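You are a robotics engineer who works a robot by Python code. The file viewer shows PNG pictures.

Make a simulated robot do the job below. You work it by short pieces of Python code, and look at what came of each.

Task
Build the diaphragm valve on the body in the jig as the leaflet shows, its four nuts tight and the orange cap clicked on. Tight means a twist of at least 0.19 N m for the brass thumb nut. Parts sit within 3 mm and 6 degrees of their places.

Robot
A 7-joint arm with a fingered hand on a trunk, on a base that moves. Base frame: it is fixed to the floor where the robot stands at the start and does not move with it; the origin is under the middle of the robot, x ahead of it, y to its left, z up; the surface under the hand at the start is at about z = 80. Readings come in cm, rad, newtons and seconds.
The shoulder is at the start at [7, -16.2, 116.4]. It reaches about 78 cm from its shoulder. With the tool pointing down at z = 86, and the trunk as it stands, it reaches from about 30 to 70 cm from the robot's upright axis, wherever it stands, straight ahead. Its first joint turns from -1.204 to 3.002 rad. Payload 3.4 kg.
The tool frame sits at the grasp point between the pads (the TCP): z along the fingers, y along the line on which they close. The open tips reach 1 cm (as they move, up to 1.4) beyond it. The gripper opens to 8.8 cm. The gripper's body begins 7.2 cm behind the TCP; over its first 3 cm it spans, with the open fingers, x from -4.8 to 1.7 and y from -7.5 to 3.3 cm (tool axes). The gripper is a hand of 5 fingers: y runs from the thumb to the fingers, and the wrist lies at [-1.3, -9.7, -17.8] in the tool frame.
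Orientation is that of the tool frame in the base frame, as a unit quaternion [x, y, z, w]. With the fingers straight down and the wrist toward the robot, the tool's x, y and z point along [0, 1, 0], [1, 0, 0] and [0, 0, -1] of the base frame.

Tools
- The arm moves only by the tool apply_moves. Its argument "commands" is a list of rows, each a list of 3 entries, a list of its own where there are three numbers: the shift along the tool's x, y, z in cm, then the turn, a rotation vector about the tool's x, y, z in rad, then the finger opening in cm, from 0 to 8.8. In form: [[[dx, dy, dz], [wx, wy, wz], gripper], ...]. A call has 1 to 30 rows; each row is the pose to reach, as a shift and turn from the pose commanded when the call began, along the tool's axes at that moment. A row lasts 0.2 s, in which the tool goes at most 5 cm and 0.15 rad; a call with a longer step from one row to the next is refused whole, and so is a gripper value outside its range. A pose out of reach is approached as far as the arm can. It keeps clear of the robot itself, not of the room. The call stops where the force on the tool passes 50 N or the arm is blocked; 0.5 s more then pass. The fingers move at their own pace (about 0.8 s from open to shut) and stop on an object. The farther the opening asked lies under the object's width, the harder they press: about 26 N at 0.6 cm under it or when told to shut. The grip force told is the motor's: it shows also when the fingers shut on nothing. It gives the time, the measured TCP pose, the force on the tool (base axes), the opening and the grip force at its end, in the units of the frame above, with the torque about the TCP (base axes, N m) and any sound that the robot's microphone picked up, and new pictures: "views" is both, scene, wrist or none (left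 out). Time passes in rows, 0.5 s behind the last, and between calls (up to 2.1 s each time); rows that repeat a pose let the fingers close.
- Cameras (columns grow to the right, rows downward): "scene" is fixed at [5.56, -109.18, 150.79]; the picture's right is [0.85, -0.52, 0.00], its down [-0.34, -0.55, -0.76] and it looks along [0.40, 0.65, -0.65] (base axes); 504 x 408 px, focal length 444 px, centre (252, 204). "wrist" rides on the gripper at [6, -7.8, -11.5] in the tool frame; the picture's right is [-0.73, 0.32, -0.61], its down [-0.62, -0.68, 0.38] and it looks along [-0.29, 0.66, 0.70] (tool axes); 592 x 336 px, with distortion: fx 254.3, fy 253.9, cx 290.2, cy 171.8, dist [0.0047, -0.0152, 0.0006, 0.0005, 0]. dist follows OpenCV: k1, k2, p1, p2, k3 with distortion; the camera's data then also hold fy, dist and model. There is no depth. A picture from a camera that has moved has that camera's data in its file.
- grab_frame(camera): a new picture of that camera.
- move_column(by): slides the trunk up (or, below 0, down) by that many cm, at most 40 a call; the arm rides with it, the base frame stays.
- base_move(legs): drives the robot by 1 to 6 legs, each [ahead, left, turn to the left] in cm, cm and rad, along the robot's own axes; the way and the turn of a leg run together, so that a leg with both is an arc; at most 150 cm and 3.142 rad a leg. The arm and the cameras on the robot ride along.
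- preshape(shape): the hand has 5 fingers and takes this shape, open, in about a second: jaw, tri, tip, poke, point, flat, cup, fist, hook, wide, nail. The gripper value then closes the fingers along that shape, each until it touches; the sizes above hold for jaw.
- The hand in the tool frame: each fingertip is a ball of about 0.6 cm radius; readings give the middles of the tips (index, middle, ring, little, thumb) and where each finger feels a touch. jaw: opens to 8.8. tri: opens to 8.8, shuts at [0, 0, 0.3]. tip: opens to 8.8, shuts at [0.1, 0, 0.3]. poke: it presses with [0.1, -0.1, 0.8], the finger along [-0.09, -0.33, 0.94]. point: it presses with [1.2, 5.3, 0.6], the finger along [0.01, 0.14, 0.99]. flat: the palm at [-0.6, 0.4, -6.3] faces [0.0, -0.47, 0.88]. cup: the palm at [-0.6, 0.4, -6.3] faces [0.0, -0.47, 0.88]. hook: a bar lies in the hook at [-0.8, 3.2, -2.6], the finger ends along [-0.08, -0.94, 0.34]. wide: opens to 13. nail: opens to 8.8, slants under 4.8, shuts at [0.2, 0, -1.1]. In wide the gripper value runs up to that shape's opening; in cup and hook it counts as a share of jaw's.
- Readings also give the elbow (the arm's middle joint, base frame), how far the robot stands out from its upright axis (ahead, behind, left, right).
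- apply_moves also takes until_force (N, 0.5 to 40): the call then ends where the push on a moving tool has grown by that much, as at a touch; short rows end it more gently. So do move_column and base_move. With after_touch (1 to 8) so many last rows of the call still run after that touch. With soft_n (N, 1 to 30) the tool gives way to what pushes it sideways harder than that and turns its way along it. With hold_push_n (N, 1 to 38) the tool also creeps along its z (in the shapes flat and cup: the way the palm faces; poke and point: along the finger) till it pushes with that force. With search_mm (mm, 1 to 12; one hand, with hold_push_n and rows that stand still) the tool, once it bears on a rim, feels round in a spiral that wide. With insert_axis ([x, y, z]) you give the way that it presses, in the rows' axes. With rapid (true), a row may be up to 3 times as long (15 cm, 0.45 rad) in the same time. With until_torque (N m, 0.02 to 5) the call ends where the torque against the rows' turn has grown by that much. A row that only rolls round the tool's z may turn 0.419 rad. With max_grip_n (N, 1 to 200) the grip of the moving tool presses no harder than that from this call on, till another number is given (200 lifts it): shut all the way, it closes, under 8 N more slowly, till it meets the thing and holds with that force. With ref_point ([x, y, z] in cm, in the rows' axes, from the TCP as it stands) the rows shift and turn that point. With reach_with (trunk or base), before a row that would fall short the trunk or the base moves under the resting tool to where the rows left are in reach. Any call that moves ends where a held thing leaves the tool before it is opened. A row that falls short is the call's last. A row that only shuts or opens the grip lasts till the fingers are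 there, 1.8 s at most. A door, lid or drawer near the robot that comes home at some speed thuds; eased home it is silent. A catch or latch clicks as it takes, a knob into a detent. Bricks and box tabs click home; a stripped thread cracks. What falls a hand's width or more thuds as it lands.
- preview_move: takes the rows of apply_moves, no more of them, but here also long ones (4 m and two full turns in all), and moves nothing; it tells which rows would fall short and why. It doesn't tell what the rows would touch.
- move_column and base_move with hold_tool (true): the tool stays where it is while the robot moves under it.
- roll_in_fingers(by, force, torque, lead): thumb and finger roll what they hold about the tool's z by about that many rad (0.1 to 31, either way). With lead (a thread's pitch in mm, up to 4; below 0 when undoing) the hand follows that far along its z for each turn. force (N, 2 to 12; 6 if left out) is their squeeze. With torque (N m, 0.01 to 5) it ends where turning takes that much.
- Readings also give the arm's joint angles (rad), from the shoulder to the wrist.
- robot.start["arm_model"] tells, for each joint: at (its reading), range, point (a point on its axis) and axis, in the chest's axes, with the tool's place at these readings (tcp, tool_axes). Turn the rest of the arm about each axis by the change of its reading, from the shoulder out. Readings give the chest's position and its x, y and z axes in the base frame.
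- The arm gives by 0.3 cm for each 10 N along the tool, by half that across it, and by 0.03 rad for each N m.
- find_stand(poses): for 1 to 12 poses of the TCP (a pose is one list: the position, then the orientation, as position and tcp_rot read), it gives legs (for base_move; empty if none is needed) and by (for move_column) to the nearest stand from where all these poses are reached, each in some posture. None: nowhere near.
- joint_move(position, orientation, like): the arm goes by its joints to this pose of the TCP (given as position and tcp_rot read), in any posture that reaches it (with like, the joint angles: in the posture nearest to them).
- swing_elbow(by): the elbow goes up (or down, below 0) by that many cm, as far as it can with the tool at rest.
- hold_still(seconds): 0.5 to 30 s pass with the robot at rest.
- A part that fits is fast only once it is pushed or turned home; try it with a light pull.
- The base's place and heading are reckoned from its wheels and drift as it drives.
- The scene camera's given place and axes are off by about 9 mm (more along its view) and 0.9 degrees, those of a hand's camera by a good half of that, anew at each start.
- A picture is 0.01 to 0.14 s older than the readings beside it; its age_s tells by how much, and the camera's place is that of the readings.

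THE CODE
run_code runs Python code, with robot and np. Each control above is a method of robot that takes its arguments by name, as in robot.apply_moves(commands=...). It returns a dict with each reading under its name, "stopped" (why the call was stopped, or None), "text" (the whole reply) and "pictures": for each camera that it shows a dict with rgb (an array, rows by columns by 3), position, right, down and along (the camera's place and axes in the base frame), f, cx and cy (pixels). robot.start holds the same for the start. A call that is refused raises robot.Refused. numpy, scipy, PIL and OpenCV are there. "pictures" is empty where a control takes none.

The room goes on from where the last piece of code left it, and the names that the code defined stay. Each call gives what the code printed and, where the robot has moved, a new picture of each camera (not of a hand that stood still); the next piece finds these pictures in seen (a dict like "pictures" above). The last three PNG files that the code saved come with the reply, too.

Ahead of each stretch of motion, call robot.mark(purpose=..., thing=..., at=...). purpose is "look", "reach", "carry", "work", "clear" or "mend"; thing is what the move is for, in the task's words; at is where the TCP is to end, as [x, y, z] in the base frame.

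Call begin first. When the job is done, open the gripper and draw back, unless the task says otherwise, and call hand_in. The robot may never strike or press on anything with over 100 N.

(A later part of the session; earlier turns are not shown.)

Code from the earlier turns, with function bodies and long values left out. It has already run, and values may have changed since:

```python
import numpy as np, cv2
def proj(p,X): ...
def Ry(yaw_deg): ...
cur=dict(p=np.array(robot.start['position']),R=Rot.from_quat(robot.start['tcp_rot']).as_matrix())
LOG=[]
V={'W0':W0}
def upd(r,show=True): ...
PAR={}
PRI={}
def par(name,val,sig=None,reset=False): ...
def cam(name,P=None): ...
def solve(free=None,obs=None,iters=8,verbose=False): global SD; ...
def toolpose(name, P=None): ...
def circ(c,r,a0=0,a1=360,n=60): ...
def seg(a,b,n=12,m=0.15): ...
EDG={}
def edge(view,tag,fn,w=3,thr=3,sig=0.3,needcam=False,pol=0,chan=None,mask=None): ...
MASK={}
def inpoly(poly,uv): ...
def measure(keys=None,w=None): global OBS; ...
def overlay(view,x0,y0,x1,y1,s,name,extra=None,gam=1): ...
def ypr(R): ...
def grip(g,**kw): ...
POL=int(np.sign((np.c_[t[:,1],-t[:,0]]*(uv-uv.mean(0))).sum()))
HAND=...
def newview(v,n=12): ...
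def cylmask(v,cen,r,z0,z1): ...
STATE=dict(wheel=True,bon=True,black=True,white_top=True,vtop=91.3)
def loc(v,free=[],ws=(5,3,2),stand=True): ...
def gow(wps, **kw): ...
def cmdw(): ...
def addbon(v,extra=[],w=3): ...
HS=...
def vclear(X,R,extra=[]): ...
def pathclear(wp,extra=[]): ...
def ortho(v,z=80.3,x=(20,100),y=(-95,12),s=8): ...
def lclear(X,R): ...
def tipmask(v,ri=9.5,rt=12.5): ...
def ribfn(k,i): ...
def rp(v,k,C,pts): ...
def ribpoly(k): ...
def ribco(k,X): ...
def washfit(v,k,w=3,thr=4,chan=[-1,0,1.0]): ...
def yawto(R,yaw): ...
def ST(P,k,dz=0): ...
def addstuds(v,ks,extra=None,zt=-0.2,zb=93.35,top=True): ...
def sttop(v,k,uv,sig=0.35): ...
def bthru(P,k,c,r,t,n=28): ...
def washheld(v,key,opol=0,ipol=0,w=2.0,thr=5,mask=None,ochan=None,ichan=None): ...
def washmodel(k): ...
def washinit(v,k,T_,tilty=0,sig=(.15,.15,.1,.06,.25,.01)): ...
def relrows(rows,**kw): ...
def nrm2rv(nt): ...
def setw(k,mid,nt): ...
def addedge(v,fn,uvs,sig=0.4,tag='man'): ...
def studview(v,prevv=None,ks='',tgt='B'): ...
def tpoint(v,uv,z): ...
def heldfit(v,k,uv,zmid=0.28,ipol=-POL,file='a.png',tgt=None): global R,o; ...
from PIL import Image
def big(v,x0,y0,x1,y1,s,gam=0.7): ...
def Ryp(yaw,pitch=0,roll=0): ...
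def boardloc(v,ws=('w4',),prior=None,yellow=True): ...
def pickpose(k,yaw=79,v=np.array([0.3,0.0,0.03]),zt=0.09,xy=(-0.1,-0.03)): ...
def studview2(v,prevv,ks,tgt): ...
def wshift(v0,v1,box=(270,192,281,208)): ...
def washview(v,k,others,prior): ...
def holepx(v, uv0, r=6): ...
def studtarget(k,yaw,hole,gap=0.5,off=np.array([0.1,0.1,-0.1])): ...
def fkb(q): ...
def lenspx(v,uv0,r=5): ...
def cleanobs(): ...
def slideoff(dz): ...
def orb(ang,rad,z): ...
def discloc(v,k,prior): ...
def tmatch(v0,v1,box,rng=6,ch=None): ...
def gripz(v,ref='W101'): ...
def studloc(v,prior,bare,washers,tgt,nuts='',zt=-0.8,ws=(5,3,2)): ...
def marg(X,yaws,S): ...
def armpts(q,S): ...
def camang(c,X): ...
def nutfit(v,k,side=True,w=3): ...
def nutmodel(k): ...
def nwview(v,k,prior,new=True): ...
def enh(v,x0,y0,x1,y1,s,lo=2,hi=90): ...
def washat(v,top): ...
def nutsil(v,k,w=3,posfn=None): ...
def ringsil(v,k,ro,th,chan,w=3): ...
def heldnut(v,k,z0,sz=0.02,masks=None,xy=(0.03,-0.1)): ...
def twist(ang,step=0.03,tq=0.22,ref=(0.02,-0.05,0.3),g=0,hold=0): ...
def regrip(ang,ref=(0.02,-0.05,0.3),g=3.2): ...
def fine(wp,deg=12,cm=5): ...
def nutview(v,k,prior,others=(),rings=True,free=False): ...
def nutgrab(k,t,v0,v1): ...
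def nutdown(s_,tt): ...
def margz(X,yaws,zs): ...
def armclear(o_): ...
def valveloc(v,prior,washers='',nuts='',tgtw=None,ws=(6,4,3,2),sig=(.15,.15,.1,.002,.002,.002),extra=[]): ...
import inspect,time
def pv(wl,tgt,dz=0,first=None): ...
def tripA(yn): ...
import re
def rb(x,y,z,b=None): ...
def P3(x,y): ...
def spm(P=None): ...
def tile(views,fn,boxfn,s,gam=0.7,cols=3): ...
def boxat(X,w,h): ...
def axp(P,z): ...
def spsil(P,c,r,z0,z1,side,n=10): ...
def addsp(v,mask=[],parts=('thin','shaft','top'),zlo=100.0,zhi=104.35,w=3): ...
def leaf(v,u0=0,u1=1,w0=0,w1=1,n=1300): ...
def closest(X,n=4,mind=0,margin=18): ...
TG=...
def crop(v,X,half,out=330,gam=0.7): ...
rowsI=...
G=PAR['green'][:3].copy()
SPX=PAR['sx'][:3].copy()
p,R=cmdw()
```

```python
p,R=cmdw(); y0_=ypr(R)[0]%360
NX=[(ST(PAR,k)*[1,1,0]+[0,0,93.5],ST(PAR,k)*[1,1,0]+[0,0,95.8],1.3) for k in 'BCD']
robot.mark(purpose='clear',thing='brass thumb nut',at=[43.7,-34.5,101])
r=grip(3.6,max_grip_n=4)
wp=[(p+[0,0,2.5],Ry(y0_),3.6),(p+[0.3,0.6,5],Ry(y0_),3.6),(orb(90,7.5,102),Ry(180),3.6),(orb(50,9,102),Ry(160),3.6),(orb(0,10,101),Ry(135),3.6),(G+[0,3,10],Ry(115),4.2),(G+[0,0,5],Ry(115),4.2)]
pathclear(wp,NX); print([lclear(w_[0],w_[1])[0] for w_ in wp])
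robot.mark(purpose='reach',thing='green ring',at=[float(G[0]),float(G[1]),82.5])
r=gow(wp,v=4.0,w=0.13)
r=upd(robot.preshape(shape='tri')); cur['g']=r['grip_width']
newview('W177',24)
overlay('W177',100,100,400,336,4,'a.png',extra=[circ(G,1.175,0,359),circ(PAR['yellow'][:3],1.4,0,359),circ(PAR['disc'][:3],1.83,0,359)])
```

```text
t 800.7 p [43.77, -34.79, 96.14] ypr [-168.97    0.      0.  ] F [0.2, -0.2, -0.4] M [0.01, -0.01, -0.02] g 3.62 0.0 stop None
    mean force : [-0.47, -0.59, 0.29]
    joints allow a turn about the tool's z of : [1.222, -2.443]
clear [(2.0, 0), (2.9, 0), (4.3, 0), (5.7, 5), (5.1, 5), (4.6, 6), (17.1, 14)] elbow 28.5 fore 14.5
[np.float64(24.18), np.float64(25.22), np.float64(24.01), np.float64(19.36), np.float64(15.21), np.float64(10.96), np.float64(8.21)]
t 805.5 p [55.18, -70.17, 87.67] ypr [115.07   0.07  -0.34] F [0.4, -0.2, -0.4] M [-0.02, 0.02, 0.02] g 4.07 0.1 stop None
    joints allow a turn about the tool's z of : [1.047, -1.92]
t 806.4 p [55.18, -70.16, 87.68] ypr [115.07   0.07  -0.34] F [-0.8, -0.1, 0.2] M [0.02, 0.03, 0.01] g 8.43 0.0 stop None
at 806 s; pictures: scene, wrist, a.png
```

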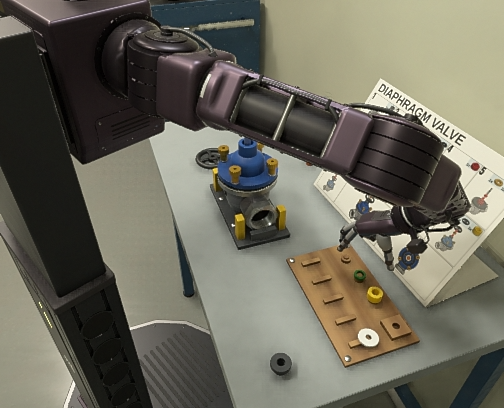

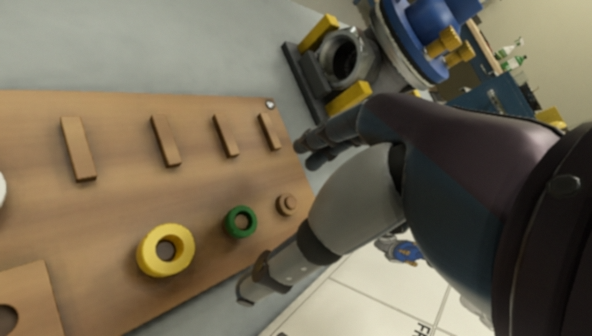

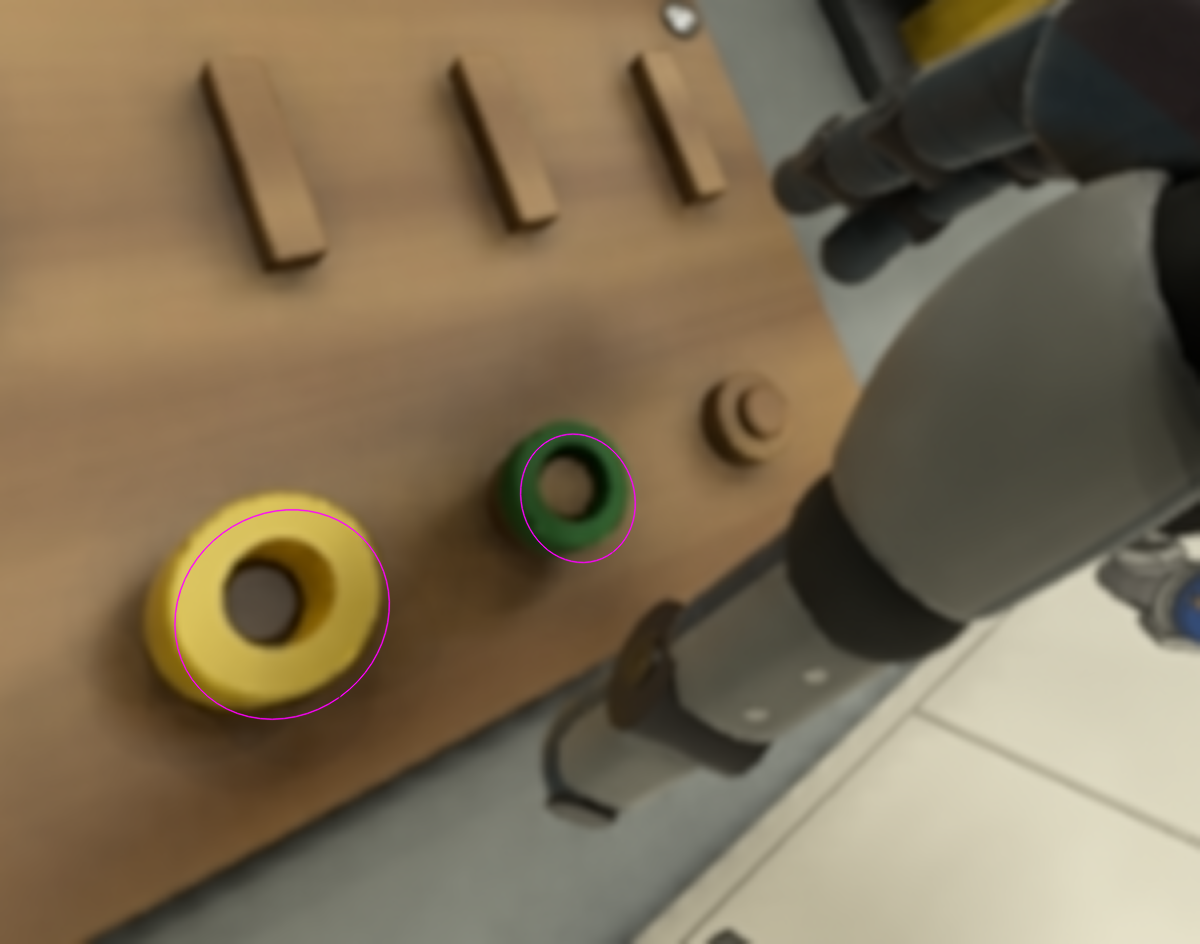

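```python
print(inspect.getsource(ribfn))
GCH=[-1,1,0]; YCH=[.5,.5,-1]
def ringedges(v,k,ro,ri,th,chan,w=3,mask=None,inner=True,thr=6,top=None):
    top=top or (lambda P:P[k][:3])
    a=camang(cam(v),top(PAR))
    edge(v,k+'_of',lambda P:circ(top(P)-[0,0,0.03],ro,a+100,a+260,20),w=w,thr=thr,chan=chan,pol=-POL,mask=mask)
    edge(v,k+'_on',lambda P:circ(top(P)-[0,0,th-0.03],ro,a-75,a+75,20),w=w,thr=thr,chan=chan,pol=-POL,mask=mask)
    if inner: edge(v,k+'_in',lambda P:circ(top(P),ri,a-60,a+60,10),w=w,thr=thr,chan=chan,pol=POL,mask=mask)
def ringmodel(X,ro,ri,th): X=np.array(X[:3]); return [circ(X,ro,0,359),circ(X,ri,0,359),circ(X-[0,0,th],ro,0,359)]
def ribedges(v,ks=(1,2,3,4),w=3,mask=None):
    for i in ks:
        for j in range(4):
            edge(v,'rb%d%d'%(i,j),(lambda P,i=i,j=j:seg(ribfn('rib%d'%i,j)(P).ravel(),ribfn('rib%d'%i,(j+1)%4)(P).ravel(),8,0.15)),w=w,thr=5,mask=mask,sig=0.6)
v='W177'
PRI['v_'+v]=(np.zeros(6),np.array([.3,.3,.15,.003,.003,.003]))
ringedges(v,'green',1.175,0.7,0.77,GCH); ringedges(v,'yellow',1.4,0.72,1.6,YCH,inner=False)
loc(v,stand=False,ws=(6,4,2))
o,R=toolpose(v); t=R.T@(G-o); print(t,ypr(R))
ex=ringmodel(G,1.175,0.7,0.77)+ringmodel(PAR['yellow'],1.4,0.72,1.6)+[ribpoly('rib%d'%i).reshape(-1,3) for i in (1,2,3,4)]
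overlay('W177',50,90,320,300,5,'a.png',extra=ex)
```

```text
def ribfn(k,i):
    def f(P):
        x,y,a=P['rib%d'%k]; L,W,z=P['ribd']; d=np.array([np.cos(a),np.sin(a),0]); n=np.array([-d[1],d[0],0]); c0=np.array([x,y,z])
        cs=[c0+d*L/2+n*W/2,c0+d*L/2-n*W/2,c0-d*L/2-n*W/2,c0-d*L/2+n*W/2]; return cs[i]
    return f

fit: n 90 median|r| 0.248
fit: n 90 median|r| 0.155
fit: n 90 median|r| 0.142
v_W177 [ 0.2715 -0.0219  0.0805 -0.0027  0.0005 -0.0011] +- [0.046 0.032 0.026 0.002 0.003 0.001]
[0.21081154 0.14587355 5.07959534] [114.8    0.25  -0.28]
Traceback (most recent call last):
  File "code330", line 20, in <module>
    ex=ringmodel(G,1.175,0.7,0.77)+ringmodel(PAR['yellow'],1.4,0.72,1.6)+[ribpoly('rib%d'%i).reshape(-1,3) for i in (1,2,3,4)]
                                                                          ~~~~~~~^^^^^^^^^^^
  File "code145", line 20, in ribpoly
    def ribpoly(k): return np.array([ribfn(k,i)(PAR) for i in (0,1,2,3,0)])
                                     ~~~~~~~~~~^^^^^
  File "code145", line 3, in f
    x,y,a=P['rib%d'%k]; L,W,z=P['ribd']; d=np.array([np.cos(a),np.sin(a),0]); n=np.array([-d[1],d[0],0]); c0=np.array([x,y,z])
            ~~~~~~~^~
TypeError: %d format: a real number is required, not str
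at 806 s; pictures: none, as the robot has not moved
```

```python
def ribedges(v,ks=(1,2,3,4),w=3,mask=None):
    for i in ks:
        for j in range(4):
            edge(v,'rb%d%d'%(i,j),(lambda P,i=i,j=j:seg(ribfn(i,j)(P),ribfn(i,(j+1)%4)(P),8,0.15)),w=w,thr=5,mask=mask,sig=0.6)
ribedges(v); loc(v,stand=False,ws=(2,1.5))
o,R=toolpose(v); t=R.T@(G-o); print(t,ypr(R))
ex=ringmodel(G,1.175,0.7,0.77)+ringmodel(PAR['yellow'],1.4,0.72,1.6)+[ribpoly(i) for i in (1,2,3,4)]
overlay('W177',50,90,320,300,5,'a.png',extra=ex)
```

```text
fit: n 179 median|r| 0.215
fit: n 175 median|r| 0.194
v_W177 [ 0.3337 -0.0483  0.0869 -0.0013  0.005  -0.0028] +- [0.032 0.024 0.021 0.002 0.002 0.001]
[0.21228917 0.15373823 5.09073578] [114.7    0.06  -0.08]
at 806 s; pictures: a.png
```

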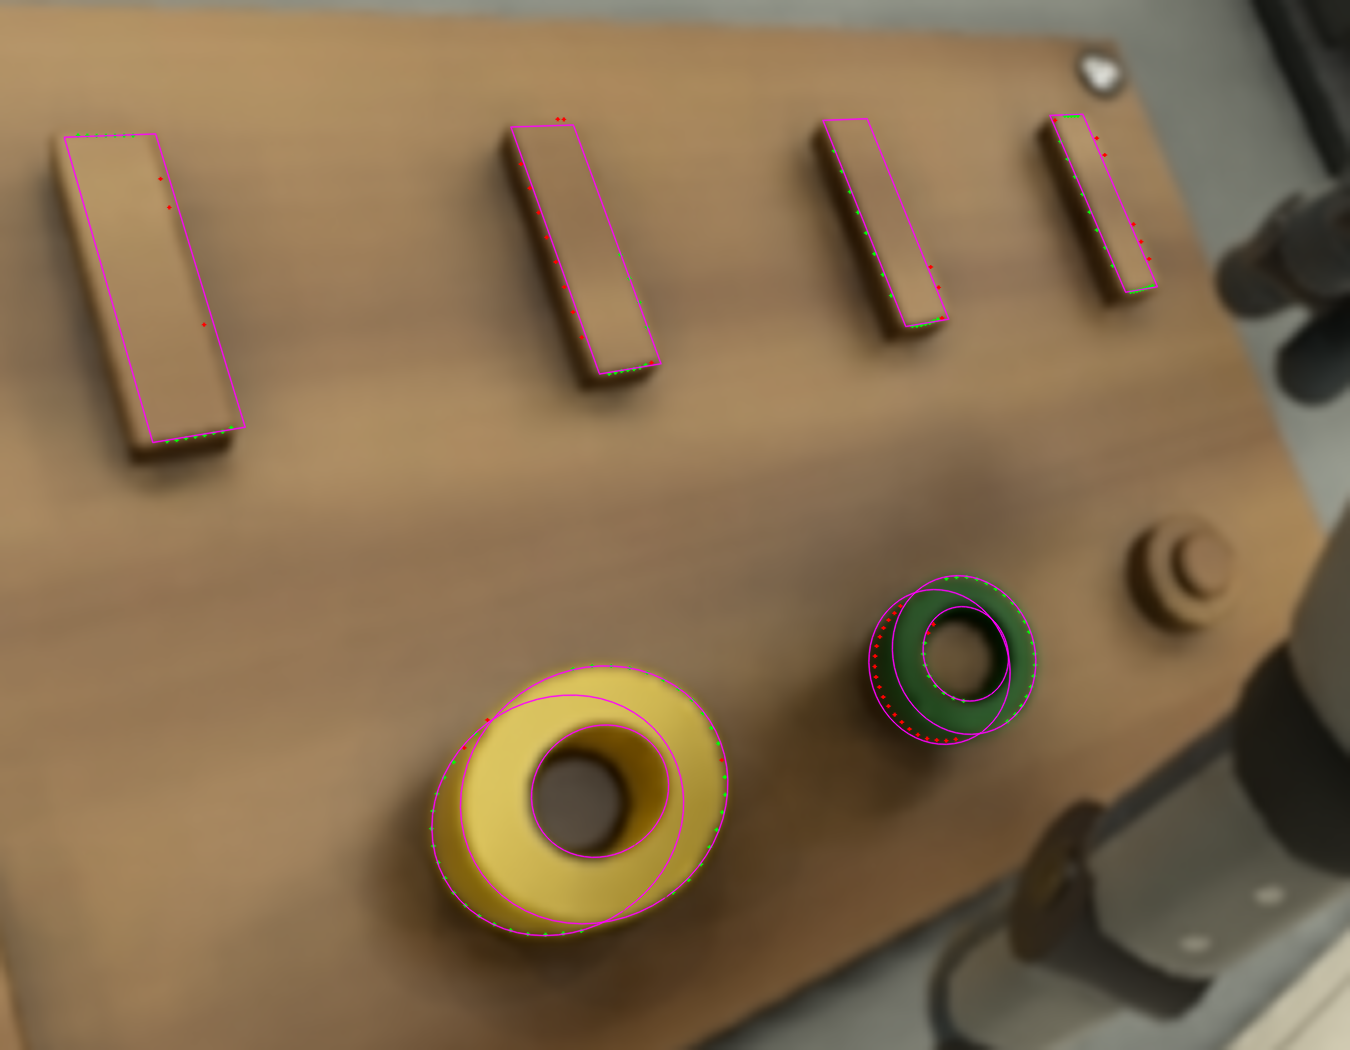

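```python
Image.fromarray(tile(['W44','W108','W107','W83'],lambda:ringmodel(G,1.175,0.7,0.77),boxat(G-[0,0,.4],64,64),7,cols=2)).save('a.png')
d=t-[-0.1,-0.04,-0.10]
r=relrows([[[float(d[0]*f),float(d[1]*f),float(z)],[0,0,0],g] for f,z,g in ((0.3,0.8,6.5),(0.7,2.0,4.6),(1,3.2,3.8),(1,d[2]-1.2,3.6))])
newview('W178',24); v='W178'
PRI['v_'+v]=(PAR['v_W177'].copy(),np.array([.15,.15,.1,.002,.002,.002])); PAR['v_'+v][:]=PAR['v_W177']
ringedges(v,'green',1.175,0.7,0.72,GCH); ringedges(v,'yellow',1.4,0.72,1.6,YCH,inner=False); ribedges(v)
loc(v,stand=False,ws=(4,2,1.5))
o,R=toolpose(v); t=R.T@(G-o); print(t,ypr(R),r['fingertips'])
ex=ringmodel(G,1.175,0.7,0.77)+ringmodel(PAR['yellow'],1.4,0.72,1.6)+[ribpoly(i) for i in (1,2,3,4)]
overlay(v,80,90,350,310,5,'b.png',extra=ex)
```

```text
t 807.7 p [54.82, -70.0, 83.43] ypr [115.07   0.07  -0.34] F [0.3, -0.8, -0.1] M [0.01, -0.02, 0.04] g 3.64 0.0 stop None
    joints allow a turn about the tool's z of : [1.745, -1.92]
fit: n 159 median|r| 0.322
fit: n 148 median|r| 0.282
fit: n 143 median|r| 0.264
v_W178 [ 0.3097 -0.0005  0.1331 -0.0019  0.0063  0.0011] +- [0.02  0.014 0.016 0.001 0.001 0.001]
[-0.13841592 -0.07686103  1.02217871] [114.78   0.01  -0.06] [[0.72, 2.31, 0.34], [-0.69, 2.3, 0.31], [-2.13, -0.59, -4.68], [-3.09, -0.71, -5.17], [0.0, -2.4, 0.21]]
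at 808 s; pictures: scene, wrist, t.png, a.png, b.png
```

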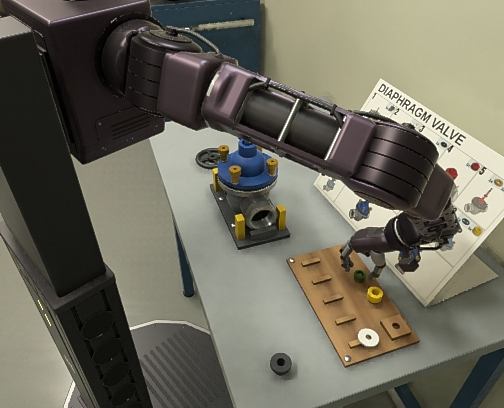

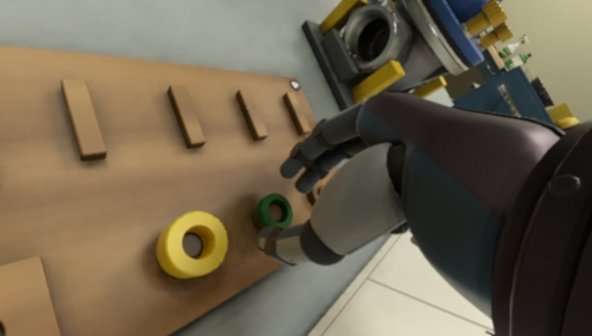

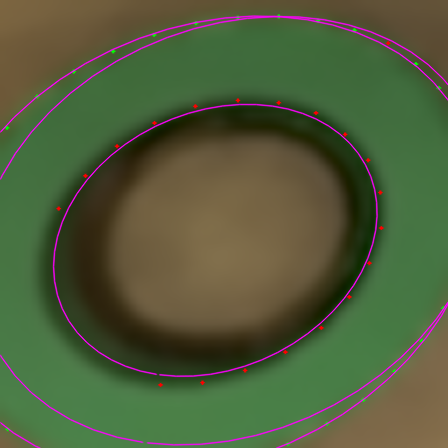

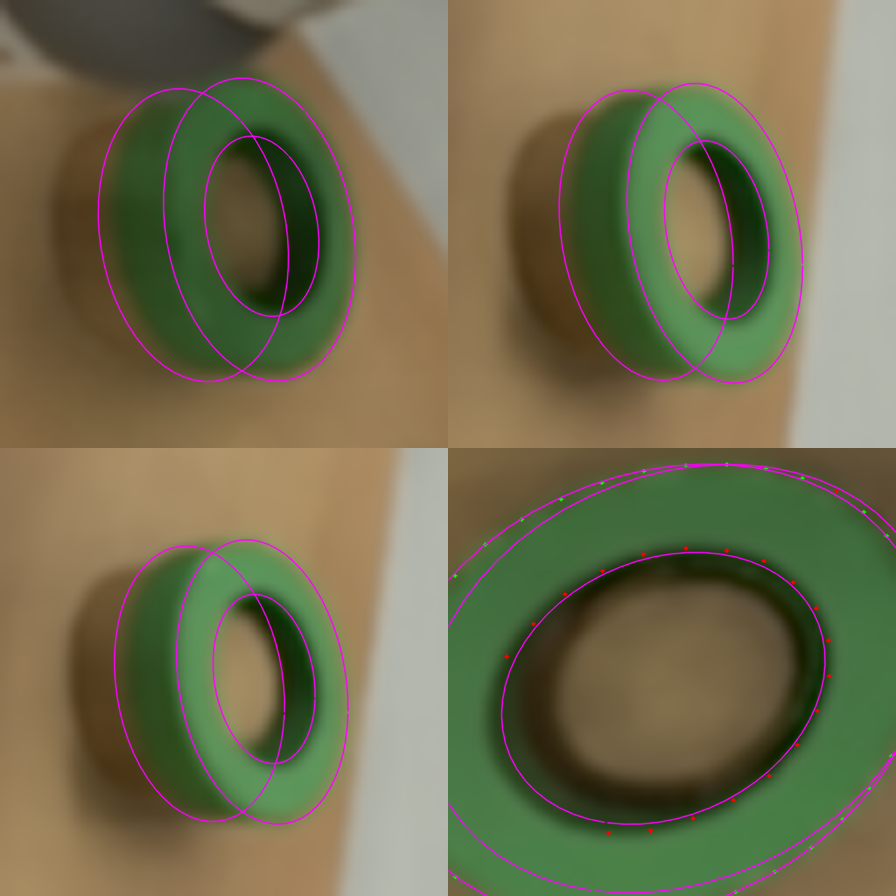

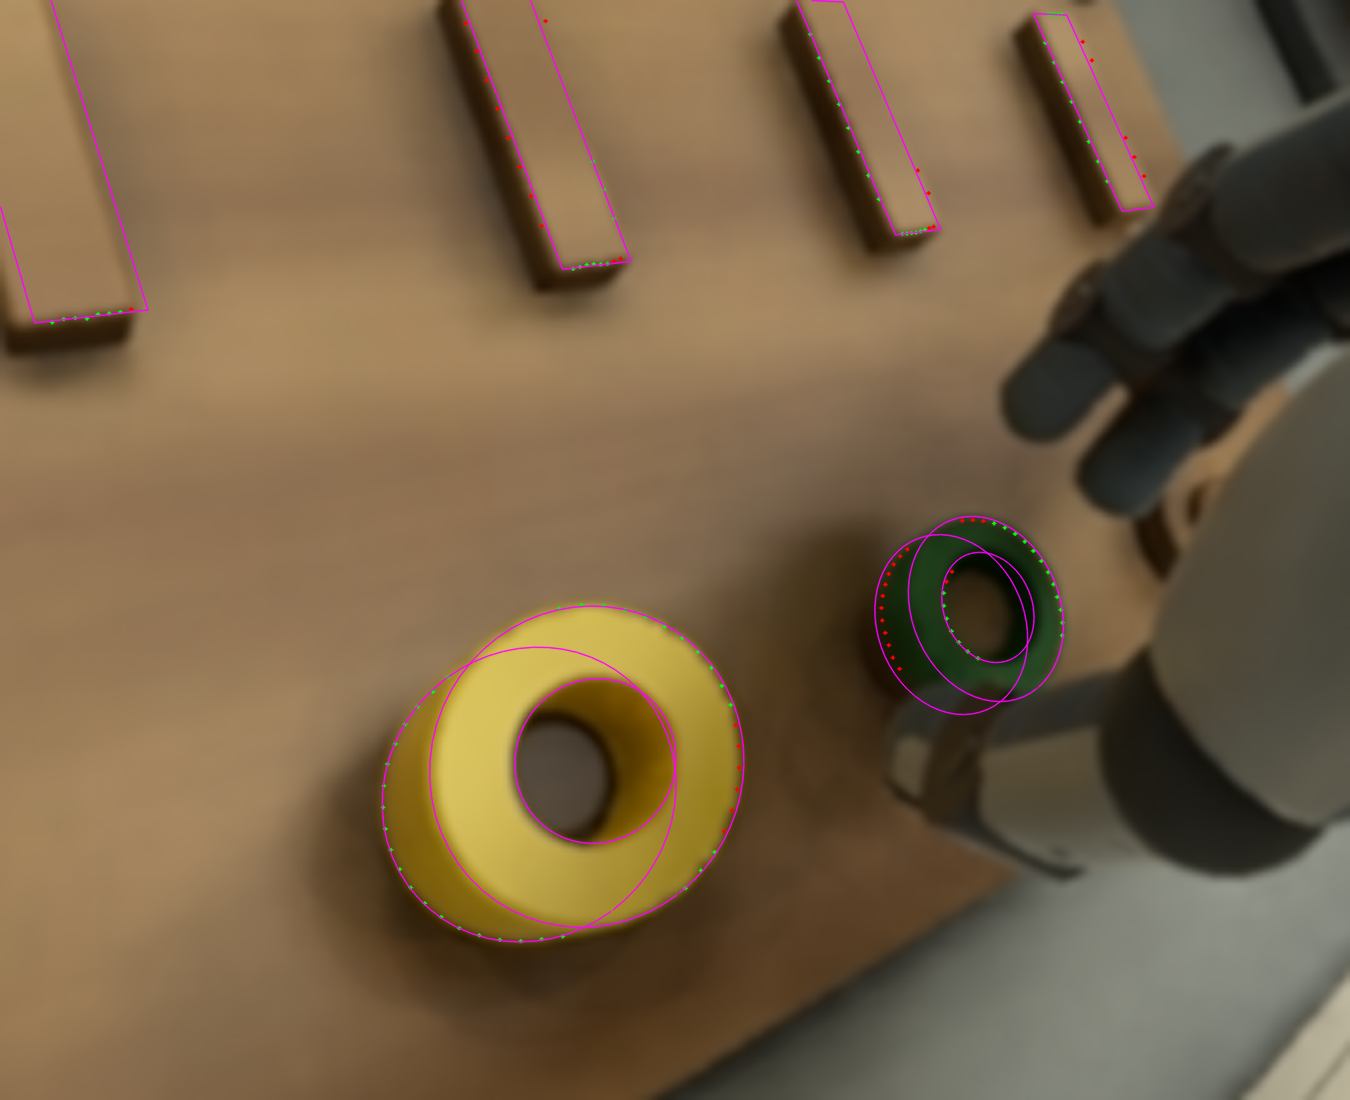

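```python
r=relrows([[[-0.02,-0.02,0.6],[0,0,0],3.4],[[-0.03,-0.03,1.12],[0,0,0],3.1]])
r=grip(0,max_grip_n=3)
print(r['fingertips'])
newview('W179',24); v='W179'
PRI['v_'+v]=(PAR['v_W178'].copy(),np.array([.15,.15,.1,.002,.002,.002])); PAR['v_'+v][:]=PAR['v_W178']
ringedges(v,'yellow',1.4,0.72,1.6,YCH,inner=False); ribedges(v)
loc(v,stand=False,ws=(4,2,1.5))
o,R=toolpose(v); t=R.T@(G-o); print(t,ypr(R))
ex=ringmodel(G,1.175,0.72,0.7)
overlay(v,245,170,325,250,12,'b.png',extra=ex,gam=0.5)
```

```text
t 808.6 p [55.03, -70.05, 82.34] ypr [115.07   0.07  -0.34] F [-0.5, 0.6, 0.6] M [-0.02, -0.01, -0.02] g 3.11 0.1 stop None
    joints allow a turn about the tool's z of : [1.92, -1.745]
t 809.8 p [55.04, -70.08, 82.37] ypr [115.07   0.07  -0.34] F [0.0, 0.1, -0.6] M [0.02, 0.02, 0.0] g 1.73 3.3 stop None
    mean force : [-0.12, 0.12, 0.05]
    touch : [[0.48, 0.88, 0.28], [-0.64, 1.09, 0.3], None, None, [-0.09, -1.16, 0.25]]
    joints allow a turn about the tool's z of : [1.92, -1.745]
[[0.69, 1.29, 0.27], [-0.71, 1.39, 0.28], [-2.21, -0.54, -4.83], [-2.99, -0.57, -5.46], [-0.02, -1.55, 0.28]]
fit: n 124 median|r| 0.261
fit: n 117 median|r| 0.197
fit: n 114 median|r| 0.192
v_W179 [ 0.2039 -0.0048  0.2165 -0.0026  0.0072 -0.0014] +- [0.021 0.013 0.015 0.001 0.002 0.001]
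[-0.01611926 -0.0113476  -0.01551277] [114.65   0.17  -0.06]
at 810 s; pictures: scene, wrist, b.png
```

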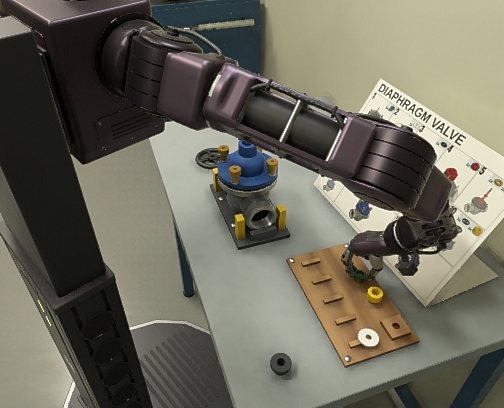

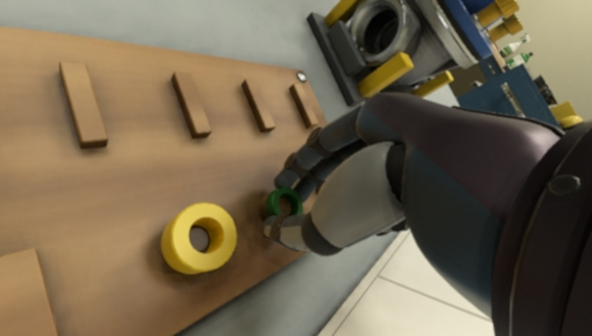

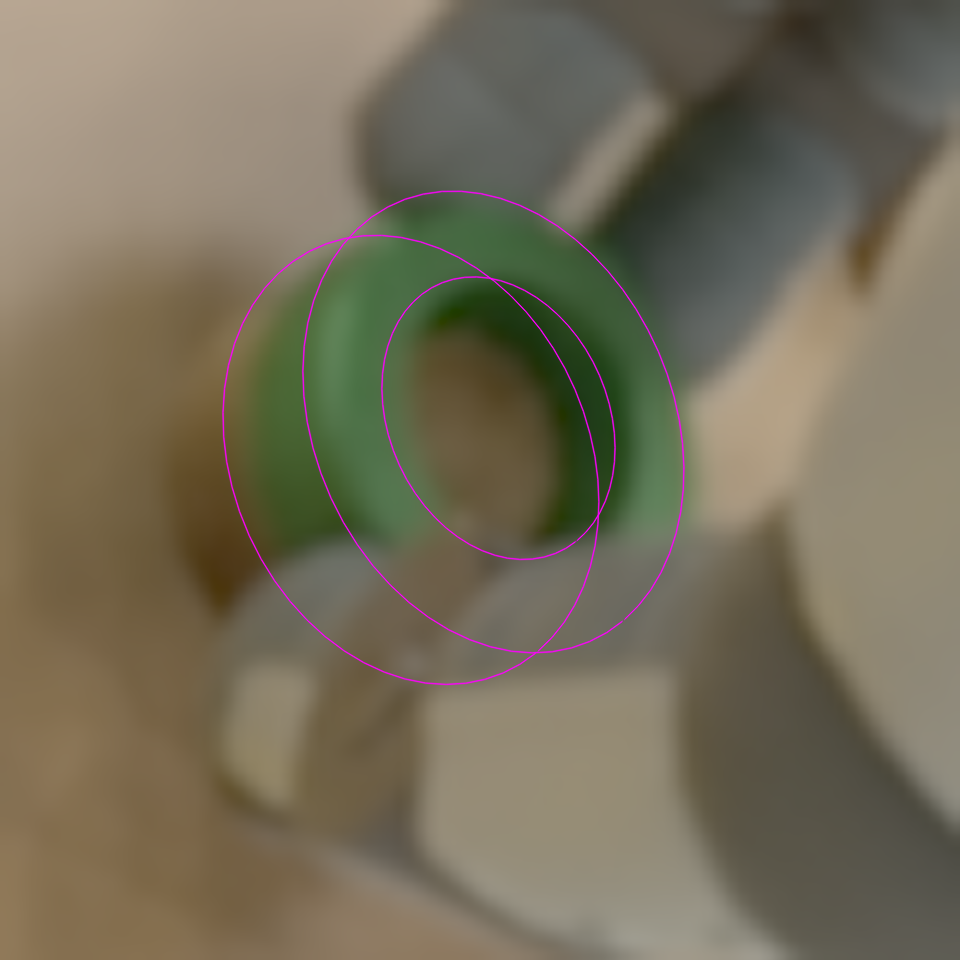

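```python
def heldring(v,k,ro,ri,th,chan,t0,sz=0.02,masks=None,ws=(3,2,1.5),thr=4):
    o,R=toolpose(v); par(k,o+R@np.array(t0,float),[.3,.3,sz],reset=True)
    m0=MASK[v]; MASK[v]=masks if masks is not None else [np.array([(259,232),(264,215),(280,211),(305,211),(305,250),(259,250)])]
    ringedges(v,k,ro,ri,th,chan,thr=thr)
    for w in ws: measure(lambda q:q[0]==v and q[1].startswith(k+'_'),w=w); solve(free=[k])
    MASK[v]=m0; return R.T@(PAR[k]-o)
tg_=heldring('W179','hg',1.17,0.72,0.68,GCH,[-0.13,-0.03,-0.05]); print(tg_)
p,R=cmdw()
SPX=PAR['sx'][:3].copy()
OFF8=np.array([0.0,0.1,0.05])
robot.mark(purpose='carry',thing='green ring',at=[46.9,-39.6,100.4])
tgt_=SPX-Ry(115)@tg_+[0,0,0.7+1.1]+OFF8
wp=[(p+[0,0,0.6],R,0),(p+[0,0,4],R,0),(tgt_+[1.5,-7,0.8],R,0),(tgt_+[0,-1.5,0.8],R,0),(tgt_,R,0)]
r=gow(wp,v=3.0,rnd=2.5)
print(r['fingertips'])
newview('W180',24); v='W180'
overlay(v,130,120,350,320,5,'a.png',extra=spm()+nutmodel('nC')+nutmodel('nD')+nutmodel('nA'),gam=0.7)
```

```text
fit: n 29 median|r| 0.135
fit: n 28 median|r| 0.125
fit: n 28 median|r| 0.126
[-0.12081126 -0.01450206 -0.05028352]
t 813.5 p [46.85, -39.65, 106.34] ypr [115.07   0.     0.  ] F [0.3, -0.3, -0.7] M [0.03, 0.0, 0.01] g 1.66 2.9 stop None
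    touch : [[0.56, 0.88, 0.42], [-0.59, 1.01, 0.24], None, None, [-0.06, -1.19, 0.3]]
    joints allow a turn about the tool's z of : [0.349, -3.142]
[[0.71, 1.32, 0.44], [-0.71, 1.39, 0.28], [-2.06, -0.55, -5.05], [-3.03, -0.58, -5.48], [-0.02, -1.55, 0.28]]
at 814 s; pictures: scene, wrist, a.png
```

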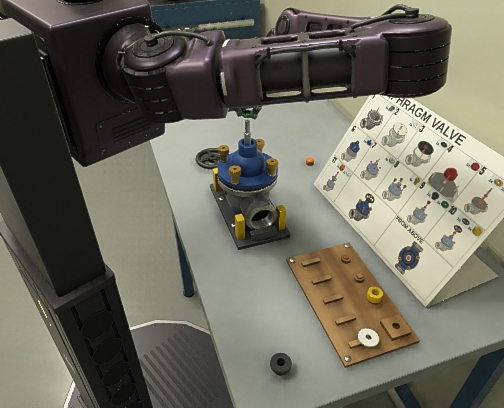

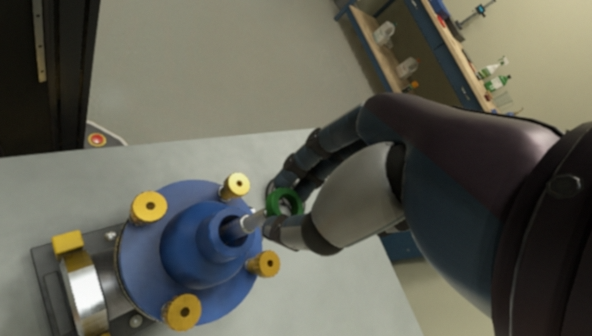

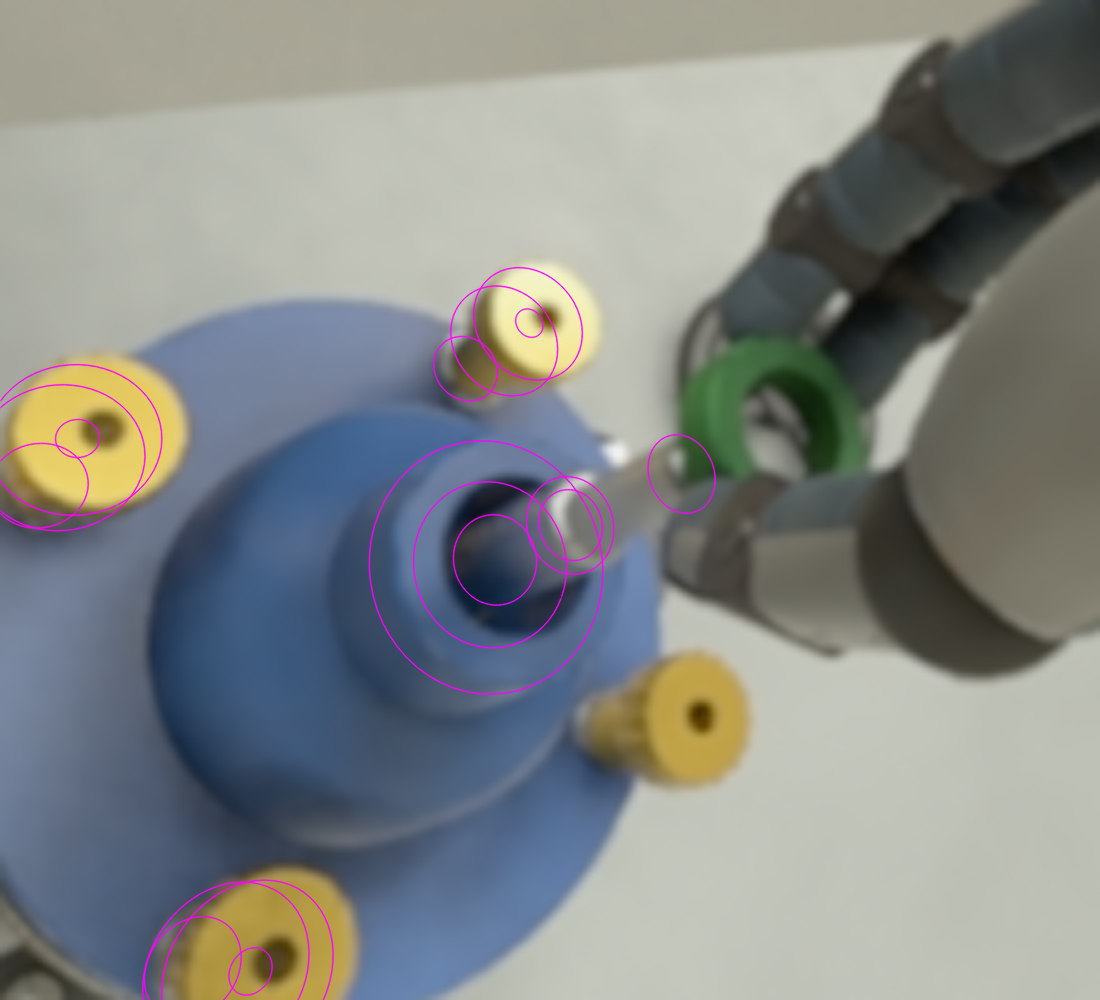

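```python
RM=[np.array([(262,200),(268,186),(290,180),(308,200),(308,226),(262,226)])]
def toploc(v,prior,sig=(.3,.3,.15,.003,.003,.004),ws=(7,5,3,2),extra=RM,parts=('thin','shaft'),zlo=100.0,zhi=104.3,nuts='ABCD',free=[],neck=True):
    PRI['v_'+v]=(np.array(prior,float).copy(),np.array(sig)); PAR['v_'+v][:]=PRI['v_'+v][0]
    mk=[cylmask(v,ST(PAR,k),1.5,92.9,96.5) for k in 'ABCD']
    addbon(v,mk+extra)
    for k in nuts:
        nutfit(v,'n'+k,0)
        for sfx in ('_i','_f','_n'): EDG[(v,'n'+k+sfx)]['mask']=extra+[cylmask(v,PAR['bo'],0.8,97,105),cylmask(v,PAR['bo'],2.05,96,STATE.get('ztop',99.5))]
    for w in ws[:-2]: measure(lambda k:k[0]==v,w=w); solve(free=['v_'+v])
    if parts: addsp(v,mask=extra,parts=parts,zlo=zlo,zhi=zhi)
    loc(v,stand=False,ws=ws[-2:],free=free); return toolpose(v)
o,R=toploc('W180',[-0.3,0,0,0,0,0])
s_=R.T@(SPX-o); print(s_,R.T@(PAR['sx'][3:]-o),ypr(R))
t2=heldring('W180','hg2',1.17,0.72,0.68,GCH,tg_); print(t2)
overlay('W180',130,120,350,320,5,'a.png',extra=spm()+ringmodel(PAR['hg2'],1.17,0.72,0.68),gam=0.7)
```

```text
fit: n 257 median|r| 0.458
fit: n 295 median|r| 0.186
fit: n 325 median|r| 0.188
fit: n 323 median|r| 0.187
v_W180 [-0.0754 -0.2739 -0.1091 -0.0024 -0.0004  0.0022] +- [0.017 0.023 0.018 0.001 0.001 0.   ]
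[-0.11216629 -0.00661242  1.74582453] [-0.08715738 -0.03524829  4.5808551 ] [114.84  -0.02  -0.21]
fit: n 30 median|r| 0.215
fit: n 30 median|r| 0.217
fit: n 30 median|r| 0.217
[-0.12159324 -0.0297355  -0.05034597]
at 814 s; pictures: a.png
```

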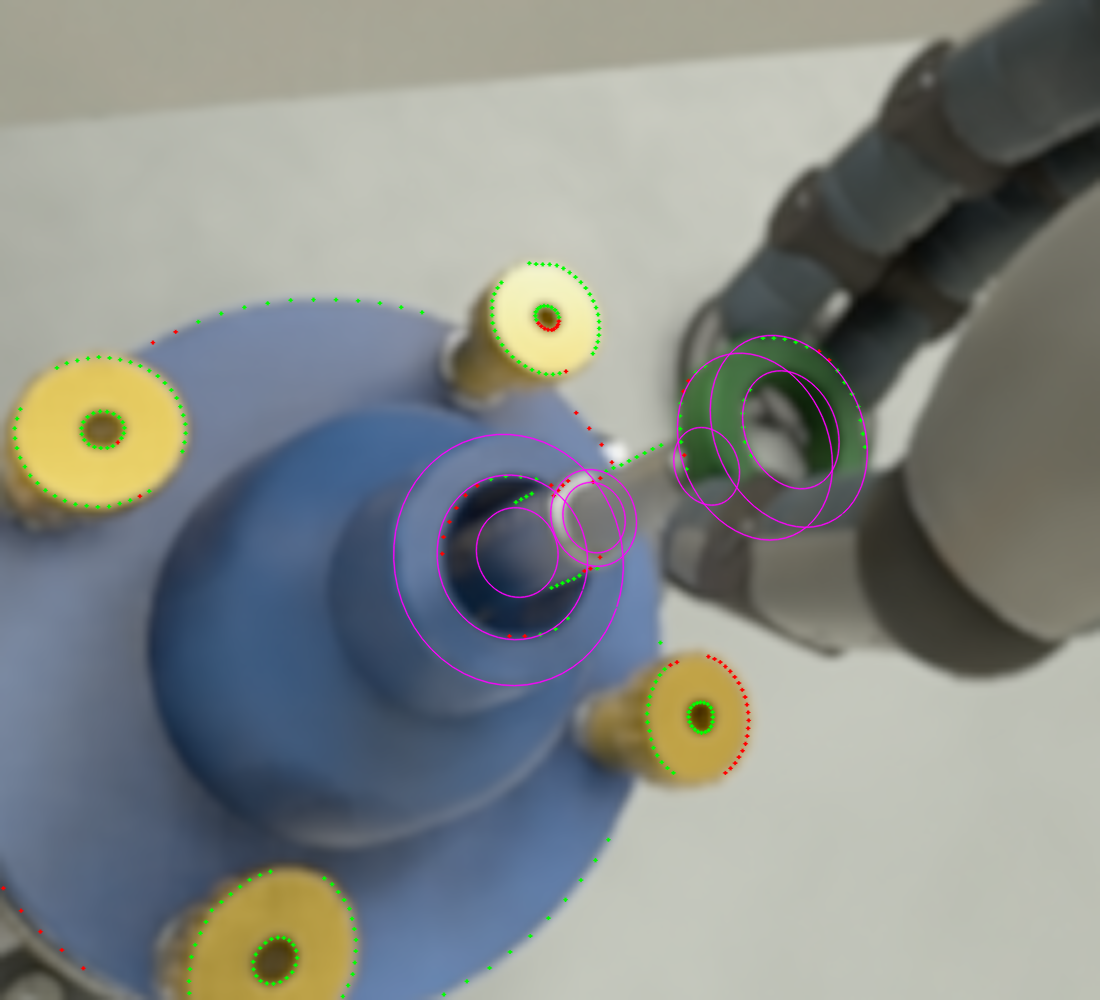

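```python
sh_=R.T@(PAR['sx'][3:]-o); d=sh_-t2
r=relrows([[[0.01,0.01,0.6],[0,0,0],0],[[0.01,0.01,1.2],[0,0,0],0],[[0.02,0.0,2.0],[0,0,0],0],[[float(d[0]),float(d[1]),3.0],[0,0,0],0],[[float(d[0]),float(d[1]),float(d[2]-0.68-0.3)],[0,0,0],0]],until_force=2.5)
newview('W181',24)
RM2=RM+[np.array([(280,200),(330,160),(340,200),(300,215)])]
o,R=toploc('W181',PAR['v_W180'],sig=(.15,.15,.1,.002,.002,.002),ws=(5,4,3,2),parts=('shaft',))
sh_=R.T@(PAR['sx'][3:]-o); print(sh_,ypr(R))
t2=heldring('W181','hg3',1.17,0.72,0.68,GCH,tg_); print(t2)
overlay('W181',215,160,335,270,9,'a.png',extra=spm()+ringmodel(PAR['hg3'],1.17,0.72,0.68),gam=0.6)
```

```text
t 815.4 p [46.83, -39.55, 102.76] ypr [115.18  -0.09  -0.14] F [-0.5, -0.2, -1.2] M [0.03, 0.02, 0.0] g 1.66 3.4 stop None
    touch : [[0.48, 0.92, 0.46], [-0.58, 0.99, 0.3], None, None, [-0.1, -1.17, 0.27]]
    joints allow a turn about the tool's z of : [0.349, -3.316]
fit: n 238 median|r| 0.289
fit: n 243 median|r| 0.222
fit: n 246 median|r| 0.215
fit: n 239 median|r| 0.209
v_W181 [ 0.0526 -0.1798  0.0034 -0.0005  0.002   0.0004] +- [0.019 0.017 0.014 0.001 0.001 0.001]
[-0.01755354 -0.04114791  0.8890812 ] [114.87  -0.01  -0.1 ]
fit: n 22 median|r| 0.321
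fit: n 22 median|r| 0.318
fit: n 22 median|r| 0.319
[-0.11443603 -0.0321652  -0.05397336]
at 815 s; pictures: scene, wrist, a.png
```

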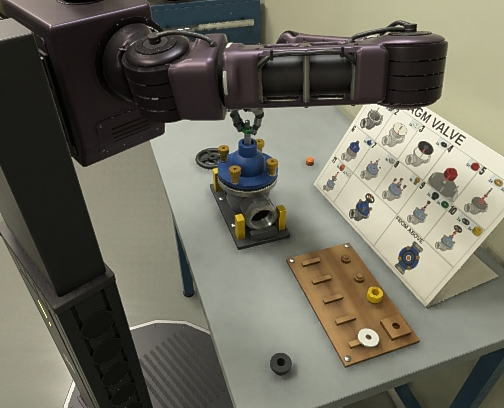

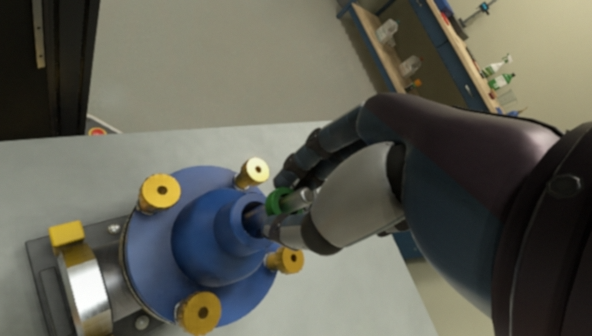

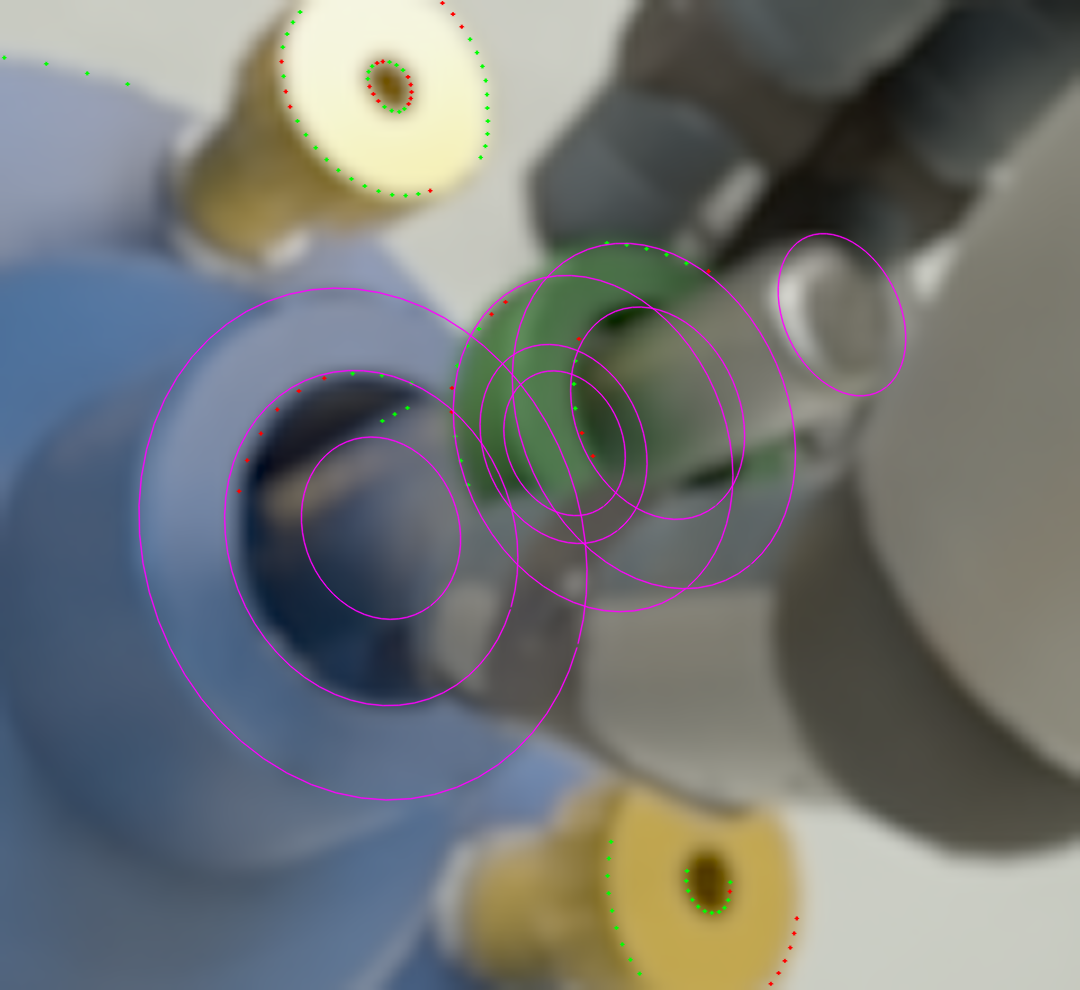

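```python
d=sh_-t2
r=relrows([[[float(d[0]),float(d[1]),z],[0,0,0],0] for z in (0.08,0.2,0.32,0.45,0.58)],until_force=2.2)
newview('W182',24)
o,R=toploc('W182',PAR['v_W181'],sig=(.15,.15,.1,.002,.002,.002),ws=(5,4,3,2),parts=('shaft',))
sh_=R.T@(PAR['sx'][3:]-o); print(sh_,ypr(R),r['fingertips'])
t3=heldring('W182','hg4',1.17,0.72,0.68,GCH,tg_); print(t3)
Image.fromarray(np.hstack([big(v,250,170,320,240,9,0.6) for v in ('W181','W182')])).save('a.png')
```

```text
t 816.6 p [46.74, -39.72, 102.13] ypr [115.18  -0.09  -0.14] F [-0.2, 0.1, -0.7] M [-0.03, 0.01, 0.01] g 1.66 2.7 stop None
    touch : [[0.5, 0.95, 0.46], [-0.62, 1.04, 0.27], None, None, [-0.04, -1.21, 0.36]]
    joints allow a turn about the tool's z of : [0.349, -3.316]
fit: n 238 median|r| 0.212
fit: n 233 median|r| 0.204
fit: n 233 median|r| 0.203
fit: n 226 median|r| 0.199
v_W182 [ 0.028  -0.2414 -0.0509 -0.0005  0.0014  0.0021] +- [0.019 0.015 0.013 0.001 0.001 0.001]
[-0.13677675 -0.02128313  0.3988134 ] [114.87   0.01  -0.06] [[0.71, 1.32, 0.44], [-0.71, 1.39, 0.28], [-2.06, -0.55, -5.05], [-3.03, -0.58, -5.48], [0.06, -1.63, 0.29]]
fit: n 22 median|r| 0.182
fit: n 22 median|r| 0.173
fit: n 22 median|r| 0.173
[-0.08987421 -0.04903487 -0.05186246]
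at 817 s; pictures: scene, wrist, a.png
```

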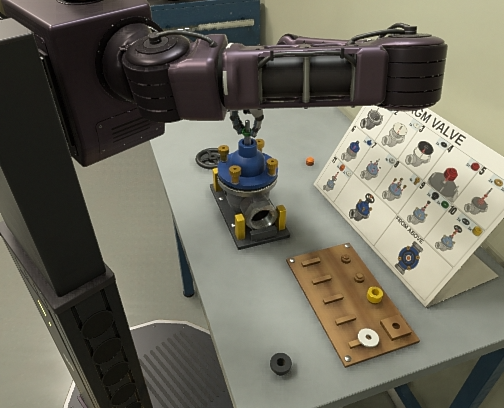

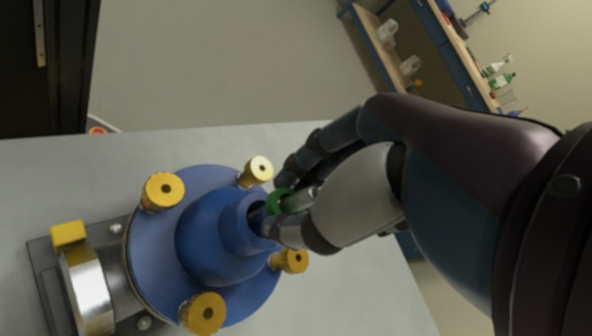

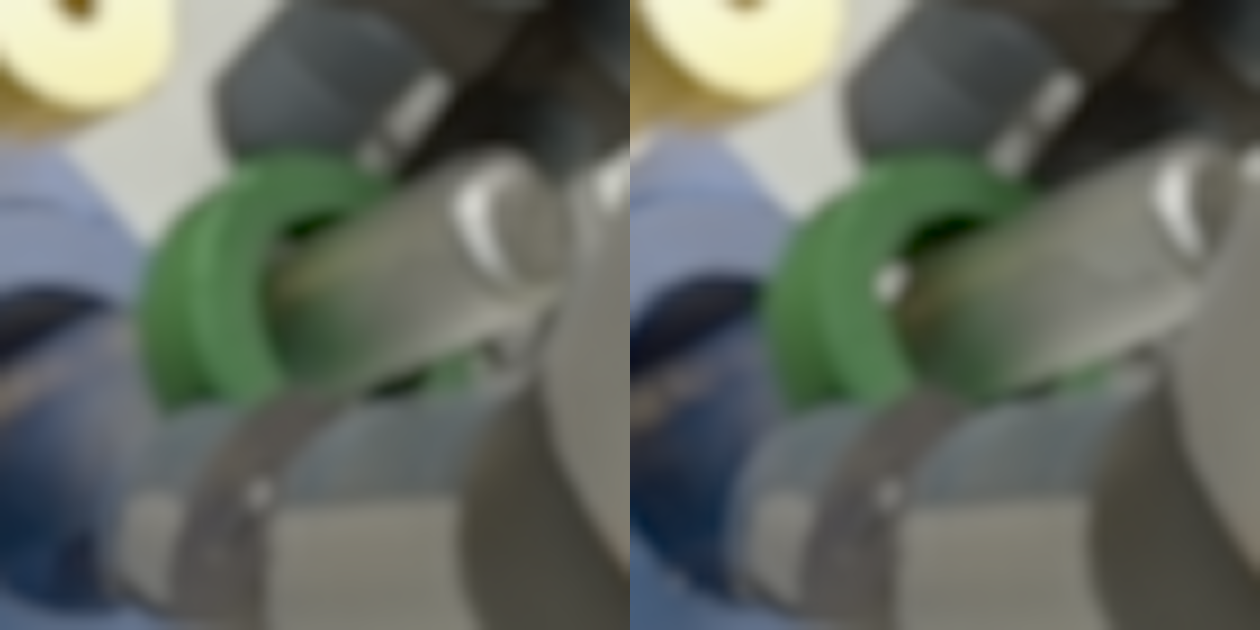

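```python
r=relrows([[[-0.01,0.01,z],[0,0,0],0] for z in (0.3,0.7,1.1,1.45,1.7)],until_force=2.2)
newview('W183',12)
if not r['stopped']:
    robot.mark(purpose='clear',thing='green ring',at=[46.8,-39.7,107])
    r=grip(3.3)
    newview('W184',24)
Image.fromarray(np.hstack([big(v,245,165,325,245,8,0.6) for v in ('W183','W184') if v in V])).save('a.png')
```

```text
t 818.2 p [46.69, -39.81, 100.42] ypr [115.18  -0.09  -0.14] F [-0.1, -0.5, 0.1] M [-0.01, 0.02, 0.0] g 1.67 2.8 stop None
    touch : [[0.47, 0.88, 0.42], [-0.64, 1.01, 0.29], None, None, [-0.13, -1.21, 0.28]]
    joints allow a turn about the tool's z of : [0.524, -3.665]
t 819.7 p [46.69, -39.83, 100.42] ypr [115.18   0.02  -0.11] F [-0.6, 0.3, 0.2] M [-0.03, 0.02, -0.03] g 3.24 0.0 stop None
    mean force : [0.07, 0.13, -0.04]
    joints allow a turn about the tool's z of : [0.524, -3.665]
at 820 s; pictures: scene, wrist, a.png
```

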